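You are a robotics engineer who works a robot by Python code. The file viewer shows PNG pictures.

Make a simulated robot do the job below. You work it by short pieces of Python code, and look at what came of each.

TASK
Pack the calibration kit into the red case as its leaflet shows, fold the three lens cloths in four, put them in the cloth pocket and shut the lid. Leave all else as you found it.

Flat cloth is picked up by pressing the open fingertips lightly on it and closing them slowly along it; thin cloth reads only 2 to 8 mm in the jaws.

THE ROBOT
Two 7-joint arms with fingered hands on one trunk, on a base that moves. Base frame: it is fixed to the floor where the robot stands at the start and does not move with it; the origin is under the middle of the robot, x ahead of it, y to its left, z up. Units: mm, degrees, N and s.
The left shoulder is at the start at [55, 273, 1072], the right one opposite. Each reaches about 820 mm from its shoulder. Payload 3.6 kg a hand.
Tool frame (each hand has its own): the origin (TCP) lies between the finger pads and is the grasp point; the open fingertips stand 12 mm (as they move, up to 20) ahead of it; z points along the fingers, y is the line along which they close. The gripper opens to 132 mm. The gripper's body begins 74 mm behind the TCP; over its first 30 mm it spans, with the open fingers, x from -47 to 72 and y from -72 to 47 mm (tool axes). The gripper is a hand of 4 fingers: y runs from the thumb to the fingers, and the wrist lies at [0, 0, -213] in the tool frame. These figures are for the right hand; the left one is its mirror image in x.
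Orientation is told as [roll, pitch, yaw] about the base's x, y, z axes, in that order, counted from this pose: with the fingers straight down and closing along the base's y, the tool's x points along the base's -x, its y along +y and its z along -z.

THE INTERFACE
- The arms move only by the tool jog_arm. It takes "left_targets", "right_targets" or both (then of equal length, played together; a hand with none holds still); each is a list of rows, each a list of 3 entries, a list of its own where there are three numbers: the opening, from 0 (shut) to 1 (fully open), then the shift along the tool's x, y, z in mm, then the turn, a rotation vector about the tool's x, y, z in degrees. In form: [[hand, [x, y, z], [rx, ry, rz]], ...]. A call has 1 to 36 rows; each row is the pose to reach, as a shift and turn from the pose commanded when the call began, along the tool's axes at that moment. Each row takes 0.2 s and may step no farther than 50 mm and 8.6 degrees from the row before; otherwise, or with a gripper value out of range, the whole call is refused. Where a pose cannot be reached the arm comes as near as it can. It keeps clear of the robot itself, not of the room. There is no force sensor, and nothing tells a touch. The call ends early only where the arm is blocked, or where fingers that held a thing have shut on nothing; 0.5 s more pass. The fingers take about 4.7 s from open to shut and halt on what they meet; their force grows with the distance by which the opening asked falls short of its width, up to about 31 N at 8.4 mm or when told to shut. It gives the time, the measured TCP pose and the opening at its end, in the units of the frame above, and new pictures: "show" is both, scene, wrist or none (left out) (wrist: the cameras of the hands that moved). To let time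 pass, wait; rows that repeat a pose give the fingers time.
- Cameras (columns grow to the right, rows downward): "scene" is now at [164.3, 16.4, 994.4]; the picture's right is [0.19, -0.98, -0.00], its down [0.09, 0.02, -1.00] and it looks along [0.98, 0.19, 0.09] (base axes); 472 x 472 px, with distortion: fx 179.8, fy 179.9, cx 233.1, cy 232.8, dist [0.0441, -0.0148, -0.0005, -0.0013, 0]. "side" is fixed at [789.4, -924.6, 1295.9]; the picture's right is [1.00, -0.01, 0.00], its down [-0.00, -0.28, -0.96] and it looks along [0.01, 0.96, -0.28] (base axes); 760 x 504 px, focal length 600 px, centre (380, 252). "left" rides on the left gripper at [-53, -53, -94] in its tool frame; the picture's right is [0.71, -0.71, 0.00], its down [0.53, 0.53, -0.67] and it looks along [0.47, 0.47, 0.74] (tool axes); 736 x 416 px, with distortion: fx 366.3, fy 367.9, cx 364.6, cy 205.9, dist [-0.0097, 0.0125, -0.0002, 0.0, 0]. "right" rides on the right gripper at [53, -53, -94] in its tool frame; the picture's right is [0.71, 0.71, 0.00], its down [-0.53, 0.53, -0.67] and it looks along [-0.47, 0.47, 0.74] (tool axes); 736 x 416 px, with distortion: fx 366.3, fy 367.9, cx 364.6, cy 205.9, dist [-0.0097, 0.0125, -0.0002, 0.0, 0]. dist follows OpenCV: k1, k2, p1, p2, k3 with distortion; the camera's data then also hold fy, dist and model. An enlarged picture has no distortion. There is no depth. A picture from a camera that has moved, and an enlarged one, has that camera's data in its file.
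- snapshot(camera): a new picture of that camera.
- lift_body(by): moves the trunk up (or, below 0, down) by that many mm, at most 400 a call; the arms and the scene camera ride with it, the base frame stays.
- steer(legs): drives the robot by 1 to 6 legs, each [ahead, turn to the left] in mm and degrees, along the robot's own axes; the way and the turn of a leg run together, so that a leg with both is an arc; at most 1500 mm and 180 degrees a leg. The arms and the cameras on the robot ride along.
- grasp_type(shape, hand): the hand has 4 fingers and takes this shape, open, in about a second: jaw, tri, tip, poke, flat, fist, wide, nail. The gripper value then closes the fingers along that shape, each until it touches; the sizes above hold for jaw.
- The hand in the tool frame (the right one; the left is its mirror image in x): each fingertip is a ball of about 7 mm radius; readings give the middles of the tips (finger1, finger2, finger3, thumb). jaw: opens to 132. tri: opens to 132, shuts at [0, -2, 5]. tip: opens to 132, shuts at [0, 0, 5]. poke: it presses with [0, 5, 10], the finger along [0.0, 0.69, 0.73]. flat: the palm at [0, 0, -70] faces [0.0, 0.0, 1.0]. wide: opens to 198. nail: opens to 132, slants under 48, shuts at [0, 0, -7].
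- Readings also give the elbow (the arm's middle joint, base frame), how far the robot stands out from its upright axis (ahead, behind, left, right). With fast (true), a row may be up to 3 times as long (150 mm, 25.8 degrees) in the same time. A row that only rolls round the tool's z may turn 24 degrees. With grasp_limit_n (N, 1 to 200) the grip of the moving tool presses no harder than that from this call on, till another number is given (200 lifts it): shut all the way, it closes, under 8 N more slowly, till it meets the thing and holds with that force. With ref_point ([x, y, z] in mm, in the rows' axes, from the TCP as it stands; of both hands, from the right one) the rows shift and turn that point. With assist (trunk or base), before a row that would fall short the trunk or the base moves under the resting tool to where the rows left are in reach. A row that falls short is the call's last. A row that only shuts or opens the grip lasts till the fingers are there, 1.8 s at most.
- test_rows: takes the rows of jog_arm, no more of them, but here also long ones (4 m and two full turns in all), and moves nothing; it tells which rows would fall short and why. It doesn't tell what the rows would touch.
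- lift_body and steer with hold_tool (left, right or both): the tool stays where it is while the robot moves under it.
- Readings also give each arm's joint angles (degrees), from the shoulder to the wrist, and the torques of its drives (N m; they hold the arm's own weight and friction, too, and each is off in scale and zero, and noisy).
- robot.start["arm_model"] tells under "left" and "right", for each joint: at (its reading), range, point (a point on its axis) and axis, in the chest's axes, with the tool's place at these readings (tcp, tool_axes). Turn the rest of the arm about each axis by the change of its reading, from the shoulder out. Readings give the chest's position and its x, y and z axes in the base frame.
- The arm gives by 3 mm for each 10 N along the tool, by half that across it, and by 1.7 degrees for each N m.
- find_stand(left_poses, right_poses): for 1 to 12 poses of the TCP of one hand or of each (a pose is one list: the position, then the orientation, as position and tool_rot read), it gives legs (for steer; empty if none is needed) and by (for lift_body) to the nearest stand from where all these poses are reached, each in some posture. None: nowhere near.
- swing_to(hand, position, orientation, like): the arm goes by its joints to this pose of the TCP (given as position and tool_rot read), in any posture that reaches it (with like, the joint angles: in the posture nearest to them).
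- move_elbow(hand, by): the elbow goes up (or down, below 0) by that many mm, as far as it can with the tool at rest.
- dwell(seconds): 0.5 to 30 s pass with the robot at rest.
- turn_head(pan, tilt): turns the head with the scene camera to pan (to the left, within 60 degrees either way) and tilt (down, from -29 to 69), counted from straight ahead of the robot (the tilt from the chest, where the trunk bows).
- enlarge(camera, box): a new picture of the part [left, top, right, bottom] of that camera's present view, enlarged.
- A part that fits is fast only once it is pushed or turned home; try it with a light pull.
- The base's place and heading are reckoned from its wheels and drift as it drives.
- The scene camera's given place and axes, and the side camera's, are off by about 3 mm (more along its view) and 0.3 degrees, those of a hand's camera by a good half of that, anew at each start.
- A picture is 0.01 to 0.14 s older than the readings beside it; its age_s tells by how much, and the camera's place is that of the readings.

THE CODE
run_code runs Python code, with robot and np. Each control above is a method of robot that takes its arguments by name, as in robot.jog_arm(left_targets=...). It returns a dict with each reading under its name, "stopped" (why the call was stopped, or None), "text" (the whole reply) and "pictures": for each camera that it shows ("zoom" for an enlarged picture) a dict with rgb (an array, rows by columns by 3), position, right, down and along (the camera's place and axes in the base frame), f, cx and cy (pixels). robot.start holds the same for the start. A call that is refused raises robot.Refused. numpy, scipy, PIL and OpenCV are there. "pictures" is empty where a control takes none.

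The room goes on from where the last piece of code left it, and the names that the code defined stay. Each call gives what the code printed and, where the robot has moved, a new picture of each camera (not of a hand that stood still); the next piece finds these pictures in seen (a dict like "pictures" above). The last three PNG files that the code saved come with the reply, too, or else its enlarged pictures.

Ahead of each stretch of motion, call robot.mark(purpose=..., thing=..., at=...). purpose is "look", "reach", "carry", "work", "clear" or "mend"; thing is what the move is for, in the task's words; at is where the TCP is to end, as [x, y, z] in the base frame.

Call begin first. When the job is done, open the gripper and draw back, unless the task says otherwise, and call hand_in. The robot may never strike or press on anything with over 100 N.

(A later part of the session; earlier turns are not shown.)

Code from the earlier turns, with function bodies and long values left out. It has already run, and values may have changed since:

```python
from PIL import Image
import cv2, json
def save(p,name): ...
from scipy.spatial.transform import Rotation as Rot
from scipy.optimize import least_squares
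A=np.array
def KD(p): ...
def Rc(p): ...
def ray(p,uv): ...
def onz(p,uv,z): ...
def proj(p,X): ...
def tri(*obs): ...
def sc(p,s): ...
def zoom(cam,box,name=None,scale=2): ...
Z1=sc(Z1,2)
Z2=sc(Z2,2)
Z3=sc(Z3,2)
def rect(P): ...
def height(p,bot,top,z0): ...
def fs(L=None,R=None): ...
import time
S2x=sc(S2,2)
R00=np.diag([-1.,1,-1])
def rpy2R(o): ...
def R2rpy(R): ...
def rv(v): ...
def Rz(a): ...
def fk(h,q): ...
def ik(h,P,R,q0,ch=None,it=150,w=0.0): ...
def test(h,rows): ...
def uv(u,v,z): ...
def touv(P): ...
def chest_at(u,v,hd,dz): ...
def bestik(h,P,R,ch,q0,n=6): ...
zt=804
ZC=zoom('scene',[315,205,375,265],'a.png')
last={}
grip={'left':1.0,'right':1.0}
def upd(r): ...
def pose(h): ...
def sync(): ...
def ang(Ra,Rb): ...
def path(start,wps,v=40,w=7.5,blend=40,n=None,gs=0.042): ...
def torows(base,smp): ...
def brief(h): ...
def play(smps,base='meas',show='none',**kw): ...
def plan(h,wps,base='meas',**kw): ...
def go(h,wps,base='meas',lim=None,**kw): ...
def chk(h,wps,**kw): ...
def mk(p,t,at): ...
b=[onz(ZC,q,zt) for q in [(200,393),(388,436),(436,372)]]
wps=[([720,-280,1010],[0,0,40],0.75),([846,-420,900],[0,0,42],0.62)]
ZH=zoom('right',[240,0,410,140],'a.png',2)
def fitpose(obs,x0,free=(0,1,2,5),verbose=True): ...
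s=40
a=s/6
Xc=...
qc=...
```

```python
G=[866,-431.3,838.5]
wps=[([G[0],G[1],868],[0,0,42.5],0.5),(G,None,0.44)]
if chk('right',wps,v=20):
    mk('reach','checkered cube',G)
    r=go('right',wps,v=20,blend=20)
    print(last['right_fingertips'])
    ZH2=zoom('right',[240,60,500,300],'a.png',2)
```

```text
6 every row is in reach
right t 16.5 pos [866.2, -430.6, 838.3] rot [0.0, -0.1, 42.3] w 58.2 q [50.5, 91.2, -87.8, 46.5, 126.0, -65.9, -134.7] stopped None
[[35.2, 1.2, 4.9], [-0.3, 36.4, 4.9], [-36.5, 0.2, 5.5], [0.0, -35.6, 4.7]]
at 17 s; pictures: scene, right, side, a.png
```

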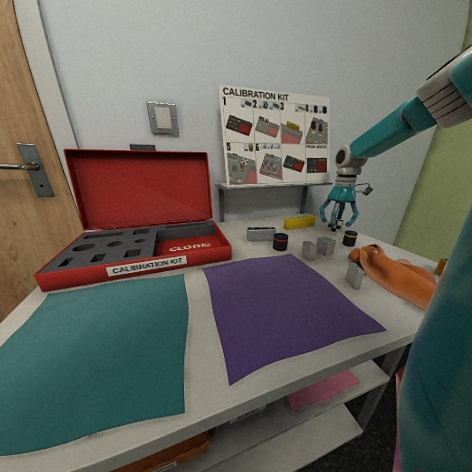

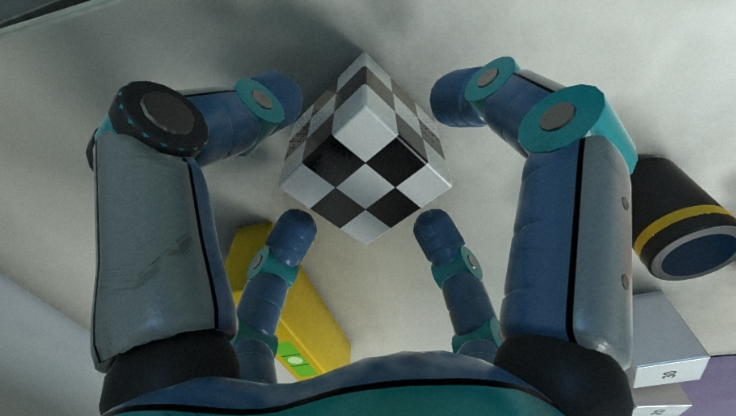

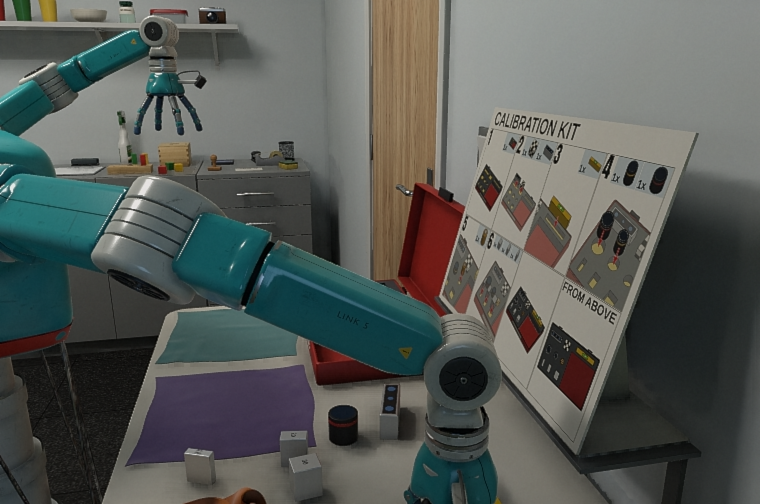

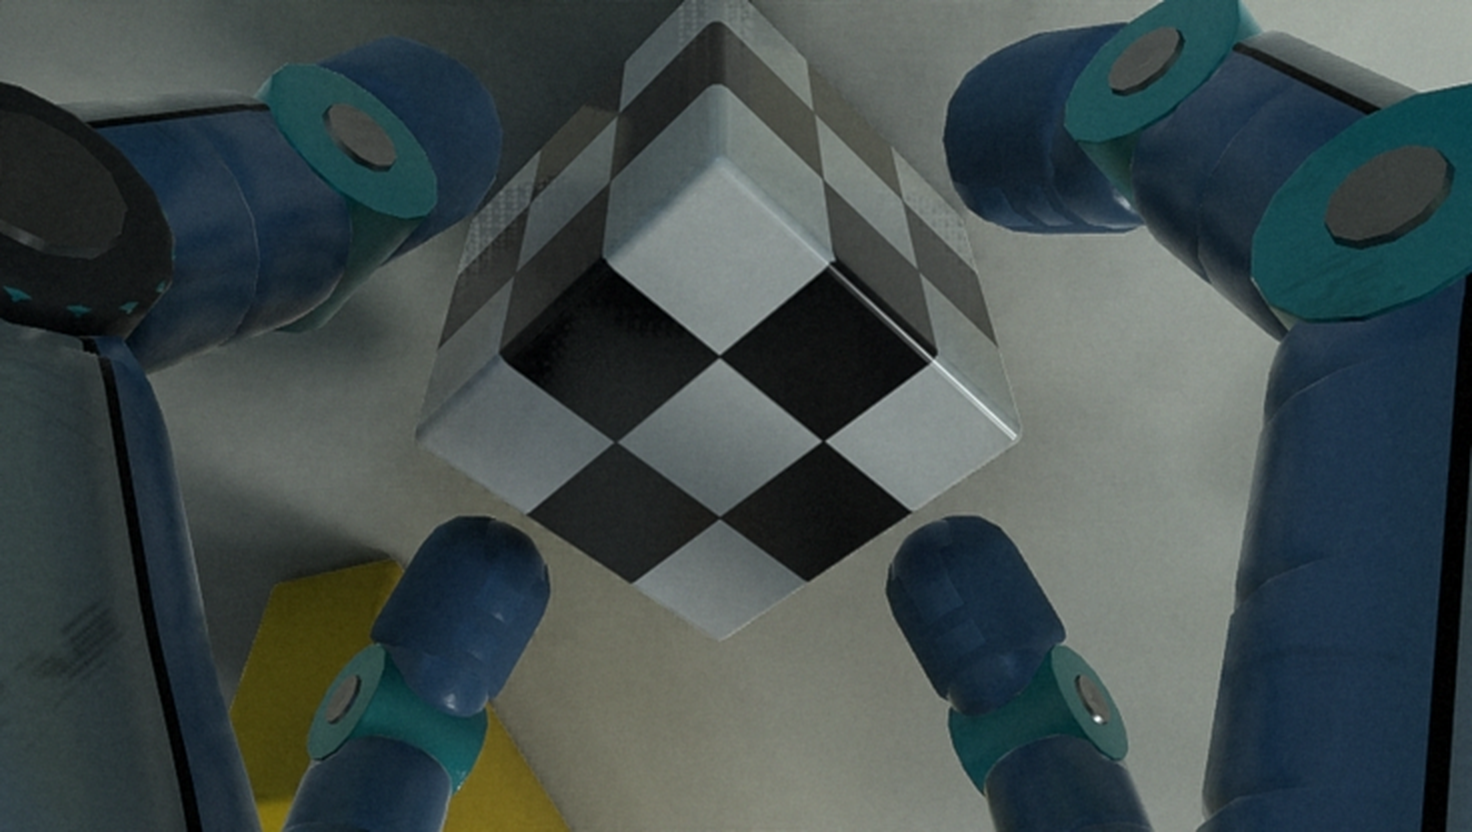

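```python
q2=[(720,357),(824,441),(720,518),(615,441)]
T4=[tri((ZH,a),(ZH2,b)) for a,b in zip(qc[:4],q2)]; print(T4, rect([t[0] for t in T4]))
def setgrip(h,g,lim=None,n=1):
    kw={h+'_targets':[[g,[0,0,0],[0,0,0]]]*n}
    if lim: kw['grasp_limit_n']=lim
    r=upd(robot.jog_arm(**kw)); grip[h]=g; brief(h); print(last[h+'_fingertips']); return r
setgrip('right',0,15)
mk('carry','checkered cube',[821,227,900])
r=go('right',[([864,-428,880],None,None),([780,-330,950],[0,0,25],None)],v=40,blend=50)
print(last['right_fingertips'])
ZH3=zoom('right',[240,30,500,270],'a.png',2)
```

```text
[(array([ 865.4, -440.9,  842.8]), [np.float64(0.1), np.float64(0.1)]), (array([ 856.4, -431.1,  842.6]), [np.float64(0.1), np.float64(0.1)]), (array([ 866.2, -422.2,  842.8]), [np.float64(0.1), np.float64(0.1)]), (array([ 875.3, -431.8,  842.4]), [np.float64(0.1), np.float64(0.1)])] (array([ 865.8, -431.5,  842.6]), array([13.3, 13.2, 13.2, 13.4]), array([ 132.6,   42.2,  -46.5, -137.4]))
right t 18.3 pos [866.1, -430.8, 838.1] rot [0.0, 0.0, 42.3] w 34.7 q [50.5, 91.2, -87.8, 46.5, 125.9, -65.9, -134.7] stopped None
[[24.0, 0.1, 5.4], [1.0, 25.0, 4.9], [-23.8, -0.8, 3.9], [0.0, -22.8, 5.0]]
right t 20.1 pos [780.7, -329.9, 950.5] rot [-0.3, 0.0, 24.9] w 34.4 q [61.8, 113.6, -79.1, 93.4, 109.9, -72.4, -84.2] stopped None
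[[24.0, 0.1, 5.4], [1.0, 25.0, 4.9], [-23.0, -0.2, 4.4], [0.0, -22.8, 5.0]]
at 20 s; pictures: scene, right, side, a.png
```

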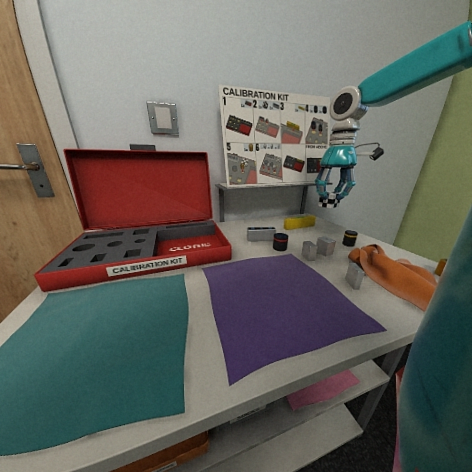

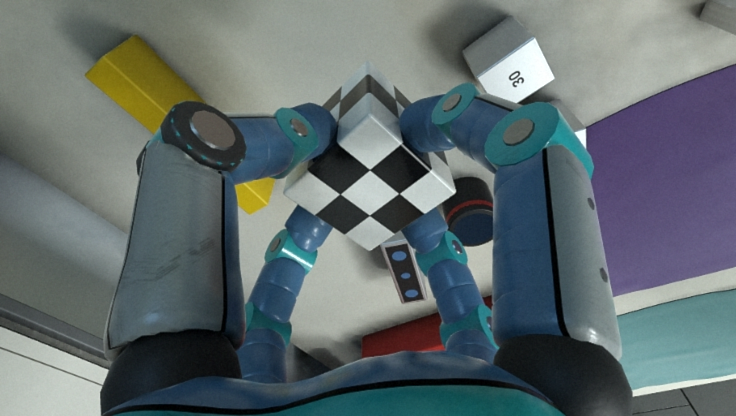

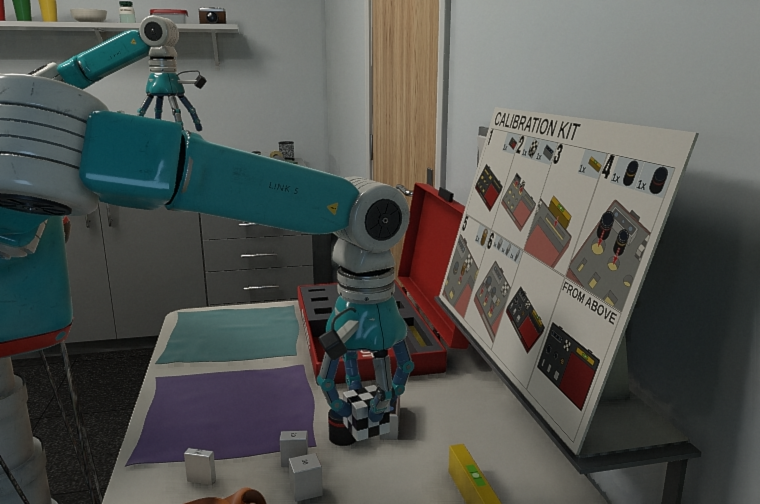

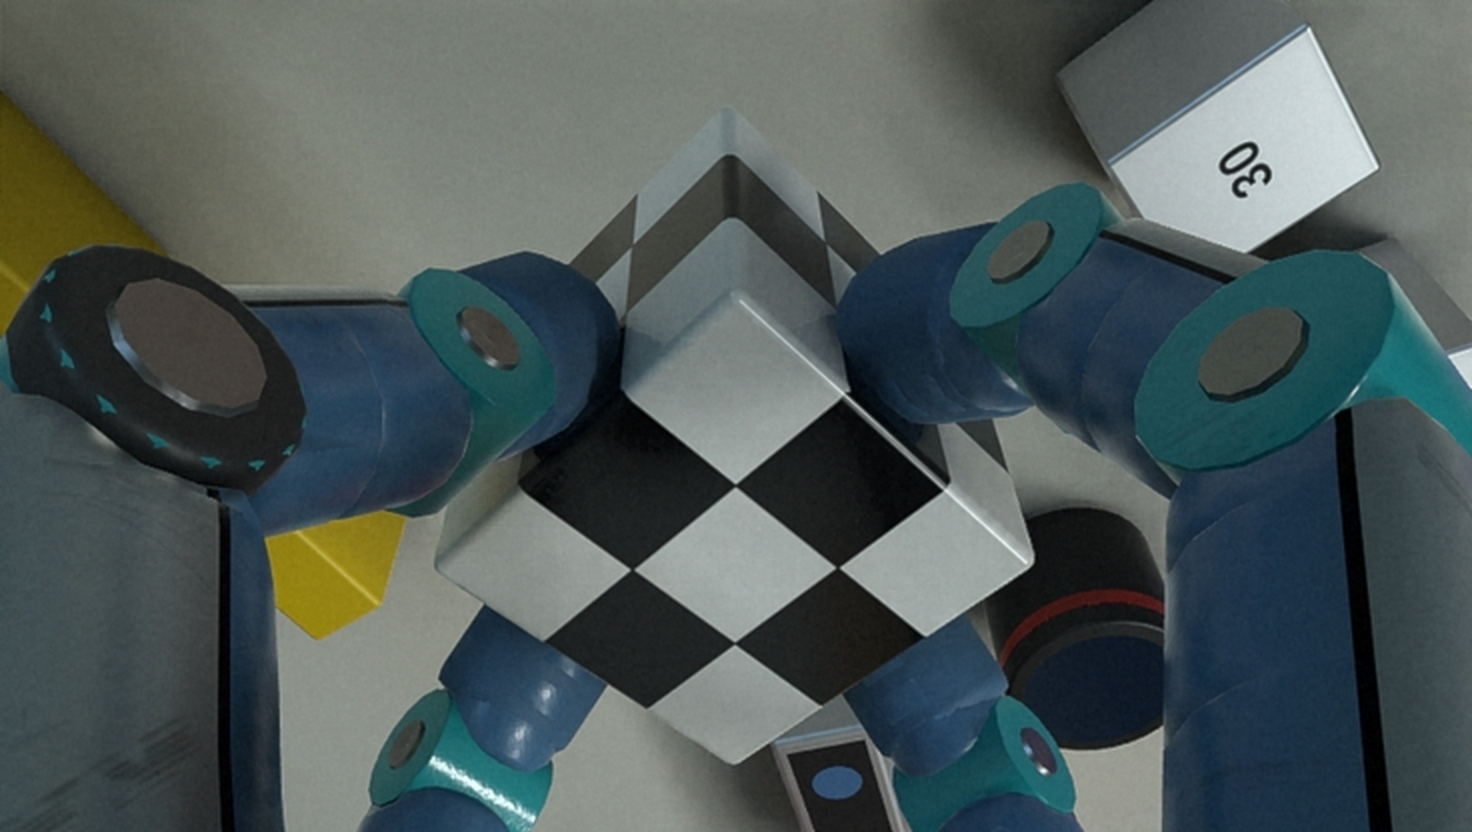

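```python
def subpix(p,qs,w=9):
    g=cv2.cvtColor(A(p['rgb']).astype(np.uint8),cv2.COLOR_RGB2GRAY)
    c=cv2.cornerSubPix(g,(A(qs,np.float32)-0.5).reshape(-1,1,2),(w,w),(-1,-1),(3,50,0.01)).reshape(-1,2)+0.5
    return c
def toolcam(p,h='right'):
    P,R=pose(h); q=dict(p); q['position']=R.T@(A(p['position'])-P)
    for k in('right','down','along'): q[k]=R.T@A(p[k])
    return q
def flatcam(p,h='right'):
    "camera in the hand frame whose axes equal the base's when the tool is at rpy 0"
    q=toolcam(p,h)
    for k in('position','right','down','along'): q[k]=R00@q[k]
    return q
C3=flatcam(ZH3); print({a:b for a,b in C3.items() if a!='rgb'})
s=40;a=s/6
Xh=[(-a,-a,0),(-a,a,0),(a,a,0),(a,-a,0),(-s/2,-a,-s/3),(-a,-s/2,-s/3)]
Xh2=[(-a,-a,0),(-a,a,0),(a,a,0),(a,-a,0),(-s/2,-a,-2*s/3),(-a,-s/2,-2*s/3)]
qh=subpix(ZH3,[(736,485),(838,568),(735,643),(632,570),(828,242),(634,245)]); print(qh)
xin=fitpose([(C3,Xh2,qh)],[0,0,4,0,0,0],range(6))
mk('look','gap between the base and the shelves',pose('right')[0])
r=upd(robot.turn_head(pan=-30,tilt=68))
S5=zoom('scene',[100,130,400,430],'a.png')
```

```text
{'position': array([-52.64, -51.91,  94.23]), 'right': array([-0.71,  0.71,  0.  ]), 'down': array([0.53, 0.53, 0.67]), 'along': array([ 0.47,  0.47, -0.74]), 'f': 1273.2, 'cx': 717.0, 'cy': 609.6, 'age_s': 0.093}
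[[735.93 485.83]
 [838.14 567.97]
 [735.13 643.7 ]
 [632.63 570.06]
 [825.34 242.35]
 [632.87 245.76]]
fit [-0.63  2.46  4.81 -0.64 -0.48  0.36] rms px 0.36
at 22 s; pictures: scene, side, a.png
```

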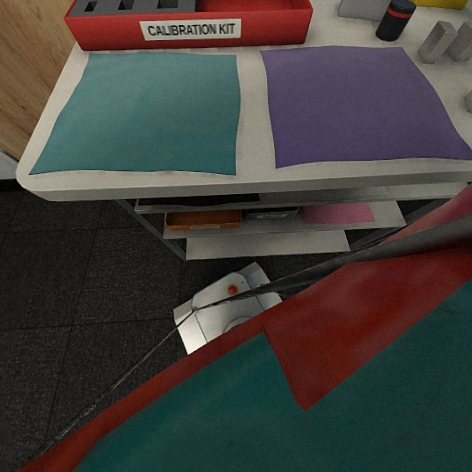

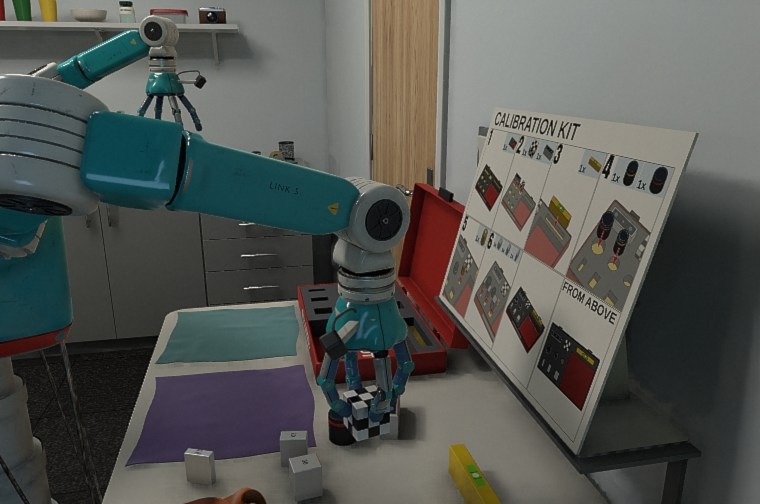

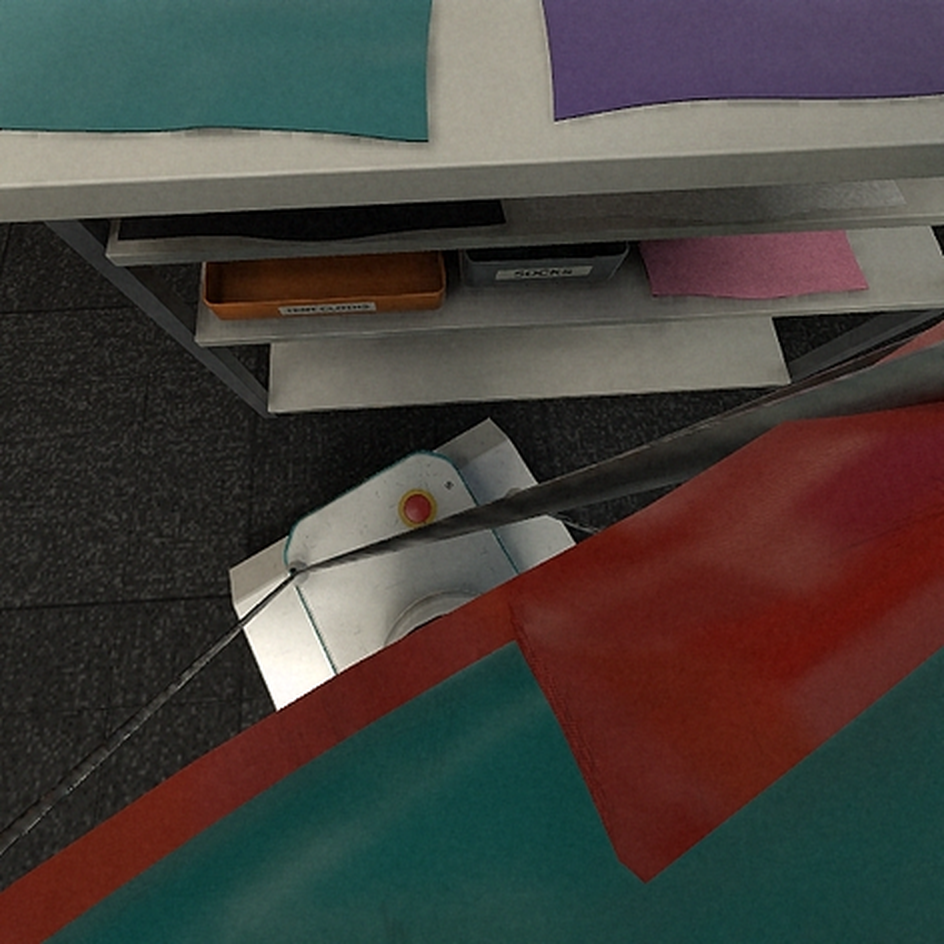

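```python
def robcam(p,x,y,hd):
    q=dict(p); R=Rz(-hd); q['position']=R@(A(p['position'])-[x,y,0])
    for k in('right','down','along'): q[k]=R@A(p[k])
    return q
S5r=robcam(S5,128.9,-27,38.8)
print('corner R',tri((S2x,(573,576)),(S5r,(490,418))),'L',tri((S2x,(365,576)),(S5r,(229,569))),'button',tri((S2x,(499,608)),(S5r,(418,508))))
print('shelf',tri((S2x,(343,502)),(S5,(269,413))),tri((S2x,(670,437)),(S5,(790,384))))
for z in (80,120,160,200): print(z,touv(onz(S5,(490,418),z)),onz(S5r,(490,418),z),onz(S5r,(229,569),z),touv(onz(S5,(490,400),z)))
print(S5['position'],S5r['position'])
```

```text
corner R (array([ 244. , -218.9,  123.2]), [np.float64(2.0), np.float64(2.0)]) L (array([166.3,  50.9, 693.8]), [np.float64(2.0), np.float64(2.0)]) button (array([179.1, -57.7, 208. ]), [np.float64(0.7), np.float64(0.7)])
shelf (array([421.8, 295.5,  74. ]), [np.float64(3.0), np.float64(3.0)]) (array([ 593.7, -519.5,   82.8]), [np.float64(1.0), np.float64(1.0)])
80 [ 445.51 -143.23   80.  ] [ 247.81 -228.65   80.  ] [249.96 214.49  80.  ] [ 474.5  -146.04   80.  ]
120 [ 436.67 -137.77  120.  ] [ 242.43 -219.75  120.  ] [244.5 203.7 120. ] [ 464.38 -140.45  120.  ]
160 [ 427.84 -132.3   160.  ] [ 237.06 -210.86  160.  ] [239.03 192.91 160.  ] [ 454.26 -134.85  160.  ]
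200 [ 419.   -126.83  200.  ] [ 231.69 -201.97  200.  ] [233.56 182.11 200.  ] [ 444.13 -129.26  200.  ]
[245.6  30.3 980.4] [126.85 -28.47 980.4 ]
at 22 s; pictures: none, as the robot has not moved
```

```python
r=upd(robot.turn_head(pan=-52,tilt=22))
mk('carry','checkered cube',[821,227,900])
wps=[([795,-150,925],[0,0,-20],None)]
if chk('right',wps):
    r=go('right',wps,v=40)
    r=upd(robot.steer(legs=[[0,32]])); sync(); print(r['stopped'],last['robot x, y, heading'],last['chest position']); brief('right')
```

```text
9 every row is in reach
right t 26.1 pos [794.0, -150.1, 924.6] rot [-0.1, 0.4, -20.1] w 34.7 q [71.8, 90.6, -78.3, 92.3, 101.0, -77.5, -14.8] stopped None
None [153.0, -29.9, 70.5] [156.9, -25.6, 1131.2]
right t 28.6 pos [783.7, 209.8, 924.6] rot [0.0, 0.4, 12.0] w 34.7 q [71.7, 90.5, -78.1, 92.4, 100.9, -77.5, -15.2] stopped None
at 29 s; pictures: scene, right, left, side
```

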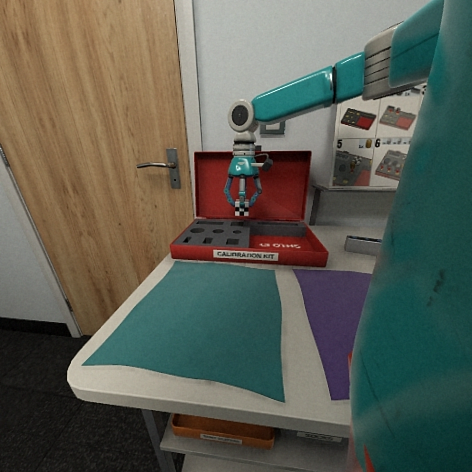

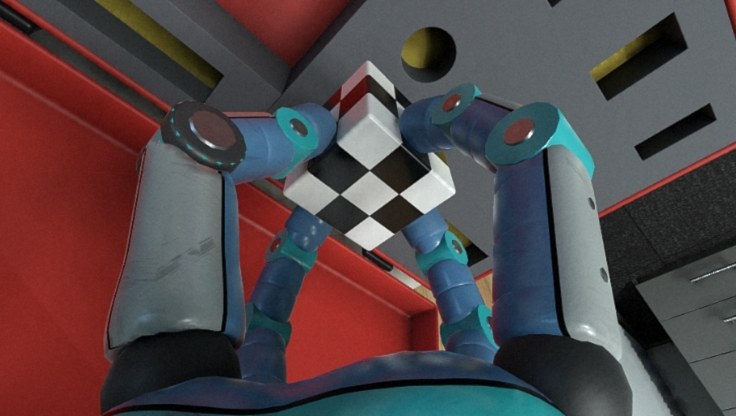

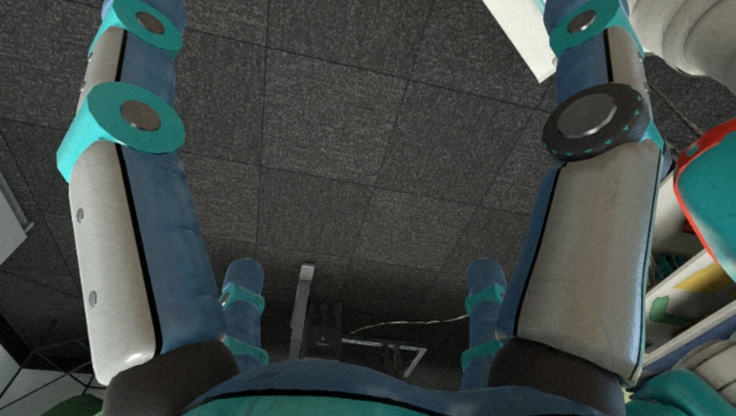

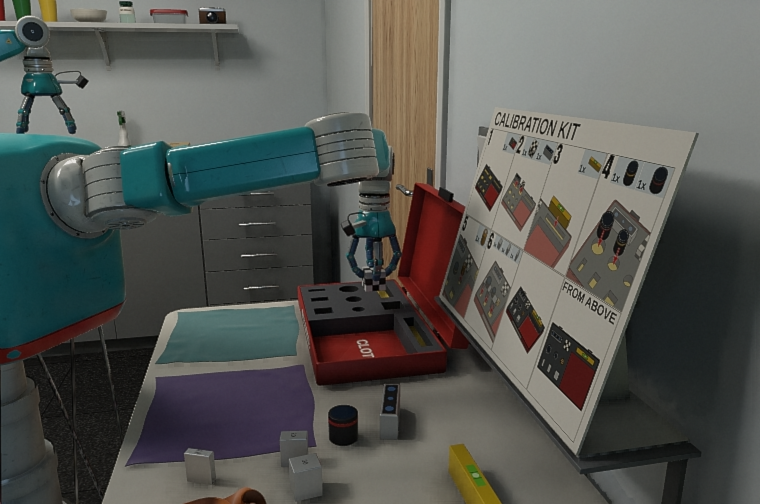

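```python
SZ={'right':(736,416),'left':(736,416),'scene':(472,472),'side':(760,504)}
def mosaic(cam,k=4):
    W,H=SZ[cam]; w,h=W//k,H//k; rows=[]; first=None
    for j in range(k):
        row=[]
        for i in range(k):
            p=robot.enlarge(camera=cam,box=[i*w,j*h,(i+1)*w,(j+1)*h])['pictures']['zoom']; first=first or p; row.append(A(p['rgb']))
        rows.append(np.hstack(row))
    q=dict(first); q['rgb']=np.vstack(rows).astype(np.uint8); q['last']=(p['f'],p['cx']+(k-1)*W,p['cy']+(k-1)*H); return q
M1=mosaic('right'); print(M1['f'],M1['cx'],M1['cy'],M1['last'],M1['rgb'].shape)
from scipy.ndimage import map_coordinates,gaussian_filter
def rectify(p,O,yaw,rng_a,rng_b,res=4):
    aa=np.arange(rng_a[1],rng_a[0],-1/res); bb=np.arange(rng_b[1],rng_b[0],-1/res)
    Bg,Ag=np.meshgrid(bb,aa); X=np.stack([Ag,Bg,0*Ag],-1).reshape(-1,3)@Rz(yaw).T+O
    q=proj(p,X).reshape(*Ag.shape,2).astype(np.float32)-0.5
    q[(((X-p['position'])@A(p['along']))<1).reshape(Ag.shape)]=-10
    return cv2.remap(A(p['rgb']).astype(np.uint8),q[...,0],q[...,1],cv2.INTER_LINEAR)
def gam(im,g=0.6): return (255*(A(im)/255.)**g).astype(np.uint8)
Z4=zoom('side',[370,300,470,366],None,2)
im=[rectify(M1,A([821,227,845.5]),11.7,(-190,70),(-260,170),3),rectify(Z3,A([823.6,237.3,845.5]),11.7,(-190,70),(-260,170),3)]
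Image.fromarray(gam(np.vstack(im))).save('a.png')
```

```text
1462.2 1453.7 819.0 (1461.0, 1464.1, 828.1) (1664, 2944, 3)
at 29 s; pictures: a.png
```

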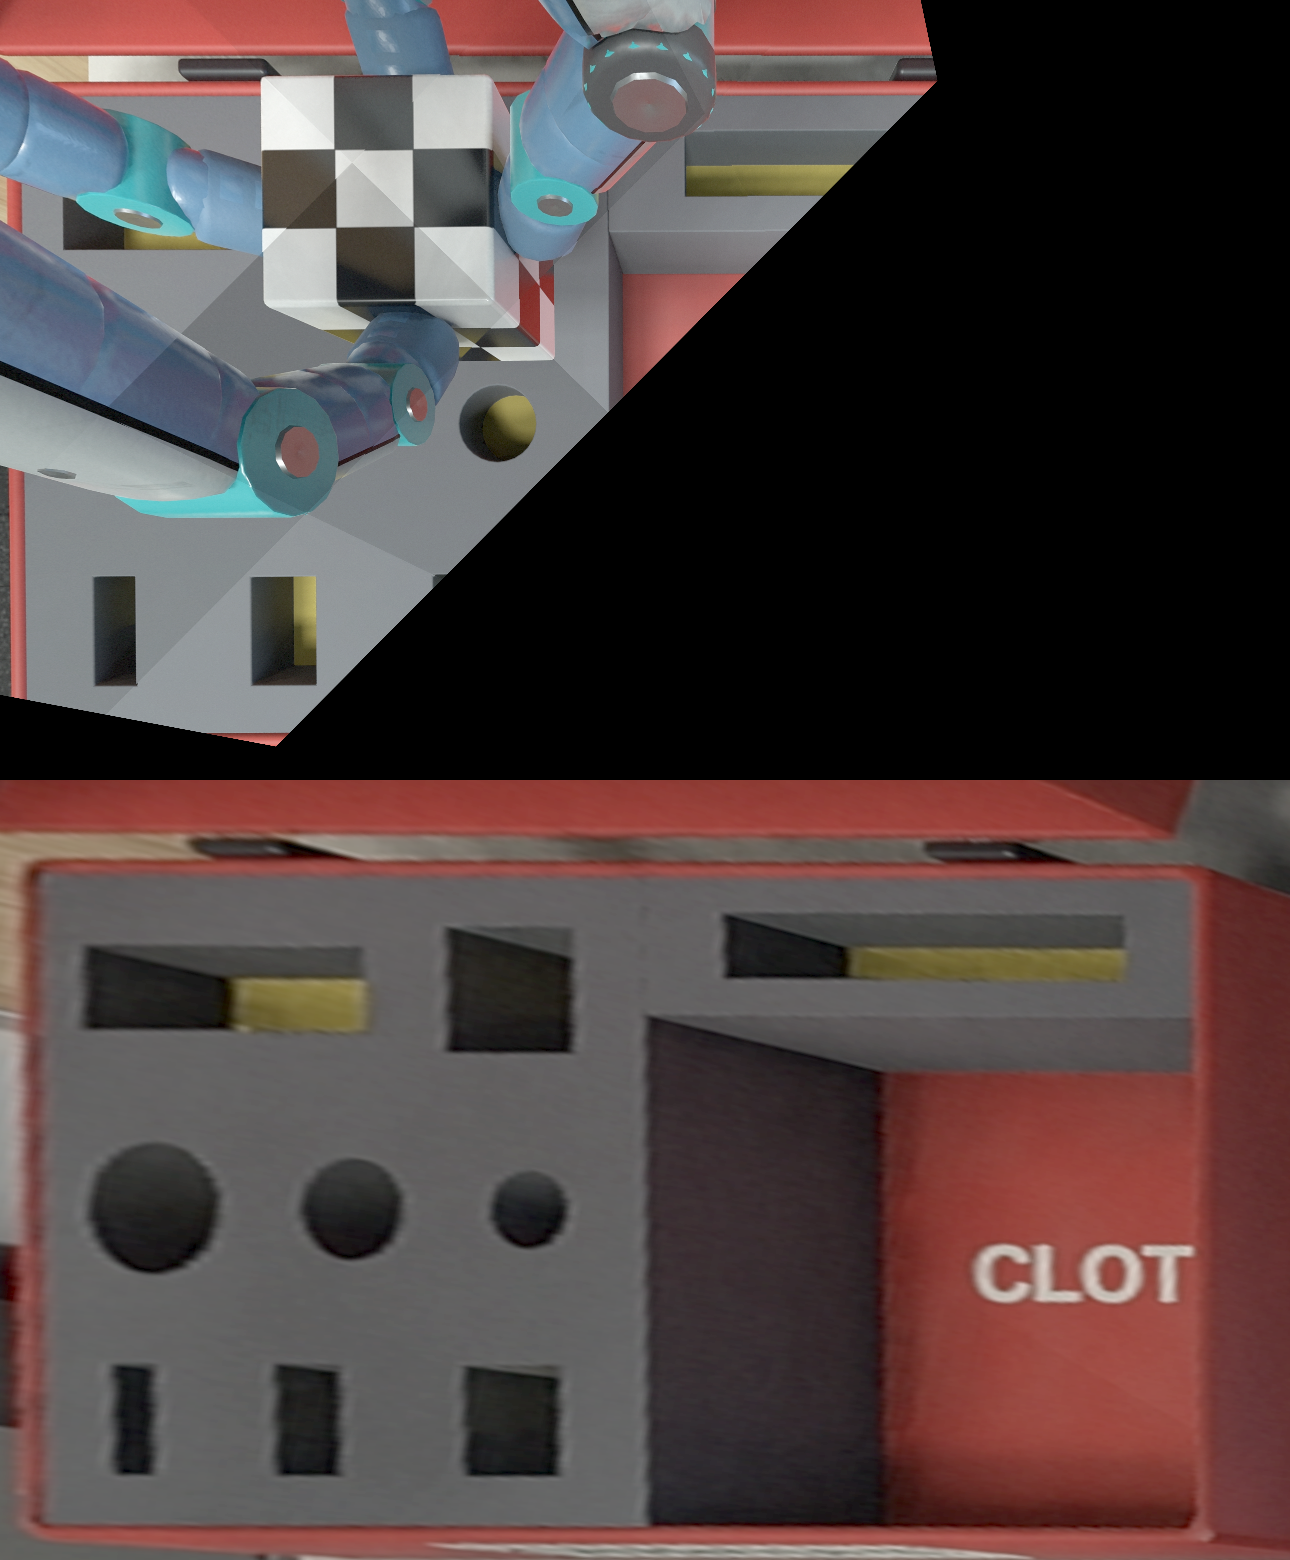

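```python
def mosaic(cam,k=3,n=None):
    W,H=SZ[cam]; n=n or k+1; w,h=W/k,H/k; out=np.zeros((H*k,W*k,3),np.float32); ws=np.zeros((H*k,W*k),np.float32)
    p0=robot.snapshot(camera=cam)['pictures'][cam]; f=p0['f']*k; cx=p0['cx']*k; cy=p0['cy']*k
    wt=np.outer(np.minimum(np.arange(H)+1,H-np.arange(H)),np.minimum(np.arange(W)+1,W-np.arange(W))).astype(np.float32)
    for t in np.linspace(0,H-h,n):
        for l in np.linspace(0,W-w,n):
            p=robot.enlarge(camera=cam,box=[int(l),int(t),min(W,int(l+w)),min(H,int(t+h))])['pictures']['zoom']
            s=f/p['f']; Mx=A([[s,0,cx-0.5+s*(0.5-p['cx'])],[0,s,cy-0.5+s*(0.5-p['cy'])]])
            im=cv2.warpAffine(A(p['rgb']).astype(np.float32),Mx,(W*k,H*k),borderMode=cv2.BORDER_REPLICATE); wi=cv2.warpAffine(wt,Mx,(W*k,H*k))
            out+=im*wi[...,None]; ws+=wi
    q={a:p[a] for a in('position','right','down','along')}; q.update(f=f,cx=cx,cy=cy,rgb=(out/np.maximum(ws,1e-6)[...,None]).astype(np.uint8)); return q
t0=time.time(); M1=mosaic('right',3); print(time.time()-t0); P1=pose('right')
# case model: name -> [a,b,sa,sb] or [a,b,d]
CM={'cam':[0.8,95.2,27.8,93.7],'cube':[0,0,42,42],'level':[14.5,-138.3,21.7,134],'L':[-72.5,119,43.8],'M':[-73,52.6,33.6],'S':[-73.2,-6.5,25.8],
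    'b12':[-143.2,125.2,36.8,13.7],'b20':[-143.4,67.3,36.8,21.7],'b30':[-143.7,-0.7,36.8,31.7],'cloth':[-93.5,-137,169.5,182]}
def rim(m,step=2.0,mg=1.5):
    if len(m)==3:
        t=np.arange(0,2*np.pi,step/(m[2]/2)); n=np.stack([np.cos(t),np.sin(t),0*t],1); return A([m[0],m[1],0])+n*m[2]/2,n
    X=[];N=[]
    for ax in(0,1):
        for sg in(-1,1):
            t=np.linspace(-m[3-ax]/2+mg,m[3-ax]/2-mg,m[4+ax] if len(m)>4 else max(3,int(round(m[3-ax]/step))))
            x=np.zeros((len(t),3)); x[:,ax]=sg*m[2+ax]/2; x[:,1-ax]=t; n=np.zeros((len(t),3)); n[:,ax]=sg
            X.append(x+[m[0],m[1],0]);N.append(n)
    return np.vstack(X),np.vstack(N)
def xf(x,X): return A(X,float)@Rot.from_euler('xyz',x[3:],degrees=True).as_matrix().T+x[:3]
def prep(p):
    if 'sm' not in p: p['sm']=cv2.GaussianBlur(np.sqrt(A(p['rgb']).astype(np.float32)/255),(0,0),1.0)
    return p['sm']
def samp(p,q):
    sm=prep(p); q=q-0.5
    return np.stack([map_coordinates(sm[...,c],[q[...,1],q[...,0]],order=1,cval=np.nan) for c in range(3)],-1)
def edgefind(p,X,N,w,foam=True,thr=0.03,d=0.35):
    "search along N (unit, mm) from X; returns image points of the edge and validity"
    ts=np.arange(-w-d*3,w+d*3+1e-6,0.07); Y=X[:,None]+N[:,None]*ts[None,:,None]
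    q=proj(p,Y.reshape(-1,3)).reshape(len(X),len(ts),2); c=samp(p,q); k=int(round(d/0.07))
    g=np.linalg.norm(c[:,2*k:]-c[:,:-2*k],axis=2); g=gaussian_filter(np.nan_to_num(g),(0,2)); g[:,:2*k]=0; g[:,-2*k:]=0
    if foam:
        o=np.roll(c,-3*k,1)[:,k:-k]; sat=(o.max(2)-o.min(2))/np.maximum(o.max(2),1e-3); g=np.where((sat<0.11)&(o.mean(2)>0.38),g,0)
    i=g.argmax(1); ok=(g[np.arange(len(X)),i]>thr)&(i>2*k)&(i<g.shape[1]-2*k-1)&np.isfinite(c).all((1,2))
    return q[np.arange(len(X)),i+k],ok,ts[i+k]
def offs(p,q,X,N,Z):
    "signed distance along N of the rays q met with the planes through X with normal Z"
    K,_=KD(p); V=np.c_[(q-[p['cx'],p['cy']])/p['f'],np.ones(len(q))]@Rc(p).T; o=A(p['position'],float)
    t=((X-o)*Z).sum(1)/(V*Z).sum(1); return ((o+V*t[:,None]-X)*N).sum(1)
def caserim(keys=None,M=None):
    M=M or CM; r=[rim(M[k]) for k in (keys or M)]; return np.vstack([a for a,b in r]),np.vstack([b for a,b in r])
def Rm(x): return Rot.from_euler('xyz',x[3:],degrees=True).as_matrix()
def coarse(p,x,R=12,keys=None):
    X,N=caserim(keys); best=(-1,None); x=A(x,float)
    for dx in np.arange(-R,R+.1,1.0):
        for dy in np.arange(-R,R+.1,1.0):
            y=x+[dx,dy,0,0,0,0]; o=samp(p,proj(p,xf(y,X+N*1.2))); i=samp(p,proj(p,xf(y,X-N*1.2)))
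            sat=(o.max(1)-o.min(1))/np.maximum(o.max(1),1e-3); s=np.nansum(np.minimum(np.linalg.norm(o-i,axis=1),0.15)*((sat<0.11)&(o.mean(1)>0.38)))
            if s>best[0]: best=(s,y)
    return best[1]
def fitcase(p,x,free=(0,1,2,5),ws=(3,1.5,0.8,0.6),keys=None,draw=None):
    X,N=caserim(keys); x=A(x,float); free=list(free)
    for w in ws:
        q,ok,_=edgefind(p,xf(x,X),N@Rm(x).T,w)
        def res(f):
            y=x.copy(); y[free]=f; return offs(p,q[ok],xf(y,X[ok]),N[ok]@Rm(y).T,Rm(y)[:,2])
        s=least_squares(res,x[free],loss='cauchy',f_scale=max(0.15,w/5)); x[free]=s.x
    good=np.abs(s.fun)<0.4; print('case',x,'n',good.sum(),'of',ok.sum(),'rms',np.sqrt((s.fun[good]**2).mean()).round(3))
    if draw:
        im=gam(p['rgb'],0.7).copy()
        for a in proj(p,xf(x,X)): cv2.circle(im,(int(a[0]),int(a[1])),1,(255,255,0),-1)
        for a,g in zip(q[ok],good): cv2.circle(im,(int(a[0]),int(a[1])),2,(0,255,0) if g else (255,0,0),-1)
        Image.fromarray(im).save(draw)
    return x
xs=fitcase(Z1,[823.6,237.3,845.5,0,0,11.7],(0,1,5),draw='b.png')
xh=coarse(M1,[821,230,845.5,0,0,11.7]); xh=fitcase(M1,xh,draw='a.png')
x2=fitcase(Z2,coarse(Z2,[818.7,225.4,847,0,0,11],5),range(6))
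```

```text
9.468857526779175
case [823.57 237.56 845.5    0.     0.    11.68] n 640 of 728 rms 0.21
case [821.63 240.23 840.34   0.     0.    12.35] n 252 of 294 rms 0.211
case [829.65 233.29 840.27  -0.14  -0.25  10.76] n 464 of 517 rms 0.188
at 29 s; pictures: b.png
```

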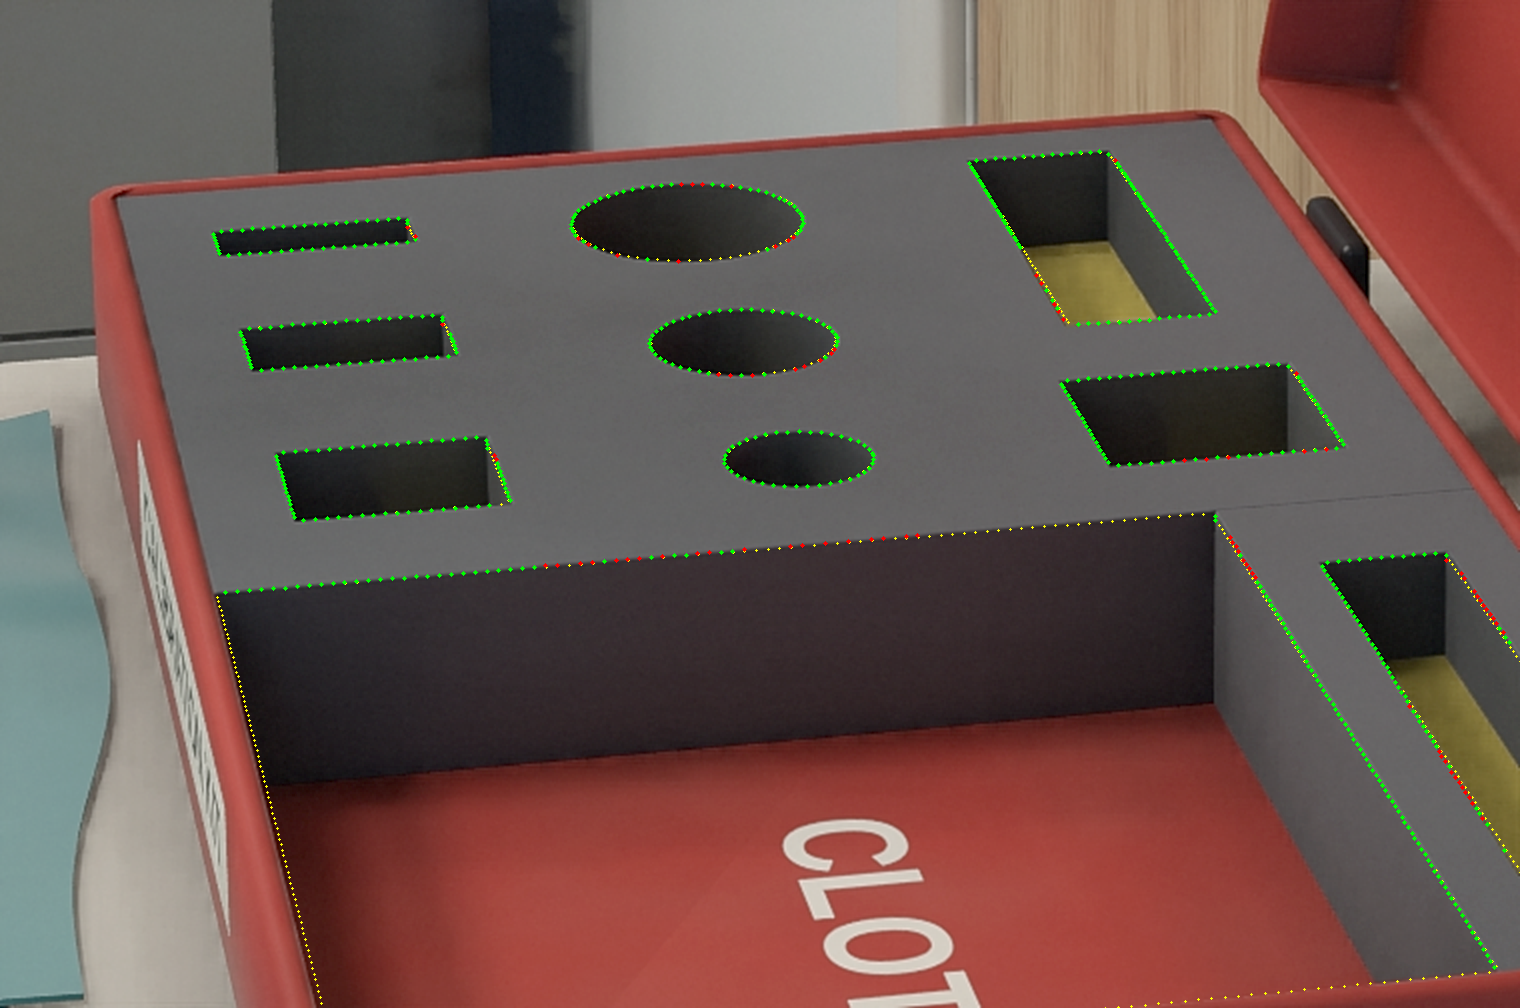

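```python
def joint(views,w=0.8,iters=2,scalefix=None):
    "views: list of [cam,x,free,weight]; refines CM (cube pocket centre fixed) and the poses"
    global CM
    for it in range(iters):
        cnt={k:([] if len(m)==3 else [max(3,int(round(m[3]/2))),max(3,int(round(m[2]/2)))]) for k,m in CM.items()}
        base={k:rim(list(m)+cnt[k]) for k,m in CM.items()}
        def model(M):
            Xs=[]
            for k,m in M.items():
                Xs.append(A([m[0],m[1],0])+base[k][1]*m[2]/2 if len(m)==3 else rim(list(m)+cnt[k])[0])
            return np.vstack(Xs)
        N=np.vstack([base[k][1] for k in CM]); X0=model(CM); E=[edgefind(v[0],xf(v[1],X0),N@Rm(v[1]).T,w) for v in views]
        m0=np.concatenate([CM[k] for k in CM]); f0=np.concatenate([m0]+[A(v[1])[list(v[2])] for v in views])
        def unpack(f):
            M={};i=0
            for k in CM: M[k]=list(f[i:i+len(CM[k])]); i+=len(CM[k])
            xs=[]
            for v in views: x=A(v[1],float).copy(); x[list(v[2])]=f[i:i+len(v[2])]; i+=len(v[2]); xs.append(x)
            return M,xs
        def res(f):
            M,xs=unpack(f); X=model(M); o=[0.05*(f[:len(m0)]-m0),10*A(M['cube'][:2])]
            for v,x,(q,ok,_) in zip(views,xs,E): o.append(v[3]*offs(v[0],q[ok],xf(x,X[ok]),N[ok]@Rm(x).T,Rm(x)[:,2]))
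            return np.concatenate(o)
        s=least_squares(res,f0,loss='cauchy',f_scale=0.2); CM,xs=unpack(s.x)
        for v,x in zip(views,xs): v[1]=x
    for k in CM: print(k,A(CM[k]))
    for v in views: print(v[1])
    print('med',np.median(np.abs(s.fun)))
V=[[Z1,xs,(0,1,3,4,5),0.8],[Z2,x2,range(6),0.8],[M1,xh,range(6),1.0],[Z3,xs.copy(),(0,1,3,4,5),0.4]]
joint(V)
def handfor(xc,key,xin,H,gap,dyaw=0):
    "TCP pose that puts the held part (top centre pose xin in the flat hand frame, height H) gap above the foam over pocket key"
    Rcs=Rm(xc); Ro=Rcs@Rz(dyaw); top=xf(xc,[[CM[key][0],CM[key][1],gap+H]])[0]
    Rf=Ro@Rm(xin).T; return top-Rf@xin[:3],Rf@R00
P,R=handfor(V[2][1],'cube',xin,40,8); print(P,R2rpy(R))
```

```text
cam [ 0.07 94.25 28.12 92.41]
cube [ 0.   -0.   42.05 41.84]
level [  15.14 -136.46   22.13  132.07]
L [-73.3  117.35  43.75]
M [-73.23  52.18  33.76]
S [-73.26  -6.09  25.98]
b12 [-143.75  124.36   36.68   13.75]
b20 [-143.57   67.18   37.18   21.95]
b30 [-143.53   -0.04   36.95   31.79]
cloth [ -93.22 -135.02  170.34  181.37]
[823.72 237.4  845.5    0.29  -0.15  11.54]
[827.13 231.29 841.88   0.38  -0.05  11.21]
[821.64 239.38 840.85   0.11  -0.14  11.93]
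[823.79 237.25 845.5    0.28  -0.14  11.52]
med 0.074415659859242
[822.62 237.04 884.  ] [ 0.75  0.35 11.58]
at 29 s; pictures: none, as the robot has not moved
```

```python
P,R=handfor(V[2][1],'cube',xin,40,7)
mk('carry','checkered cube',P-[0,0,24])
wps=[(P+[-3,-2,14],R,None),(P,R,None)]
if chk('right',wps,v=20):
    r=go('right',wps,v=18,blend=20)
M2=mosaic('right',3); P2=pose('right')
xh2=fitcase(M2,V[2][1]); xh2b=fitcase(M2,V[2][1],range(6))
def crop(p,box,s=1):
    q={k:v for k,v in p.items() if k!='sm'}; l,t,r_,b=box; q['rgb']=A(p['rgb'])[t:b,l:r_]; q['cx']=p['cx']-l; q['cy']=p['cy']-t
    return sc(q,s) if s!=1 else q
Zs=zoom('side',[360,270,440,323],'b.png',1.5)
Zc=zoom('scene',[222,196,262,236],'c.png',2)
Image.fromarray(gam(M2['rgb'][0:900,500:1700],0.7)).save('a.png')
```

```text
6 every row is in reach
right t 30.5 pos [822.9, 236.9, 882.7] rot [0.9, 0.2, 11.4] w 34.7 q [68.0, 82.4, -78.3, 77.2, 100.5, -74.1, -22.9] stopped None
case [821.68 238.36 841.55   0.11  -0.14  11.87] n 194 of 211 rms 0.152
case [821.6  238.27 841.78   0.02  -0.17  11.82] n 191 of 206 rms 0.146
at 30 s; pictures: scene, right, side, b.png, c.png, a.png
```

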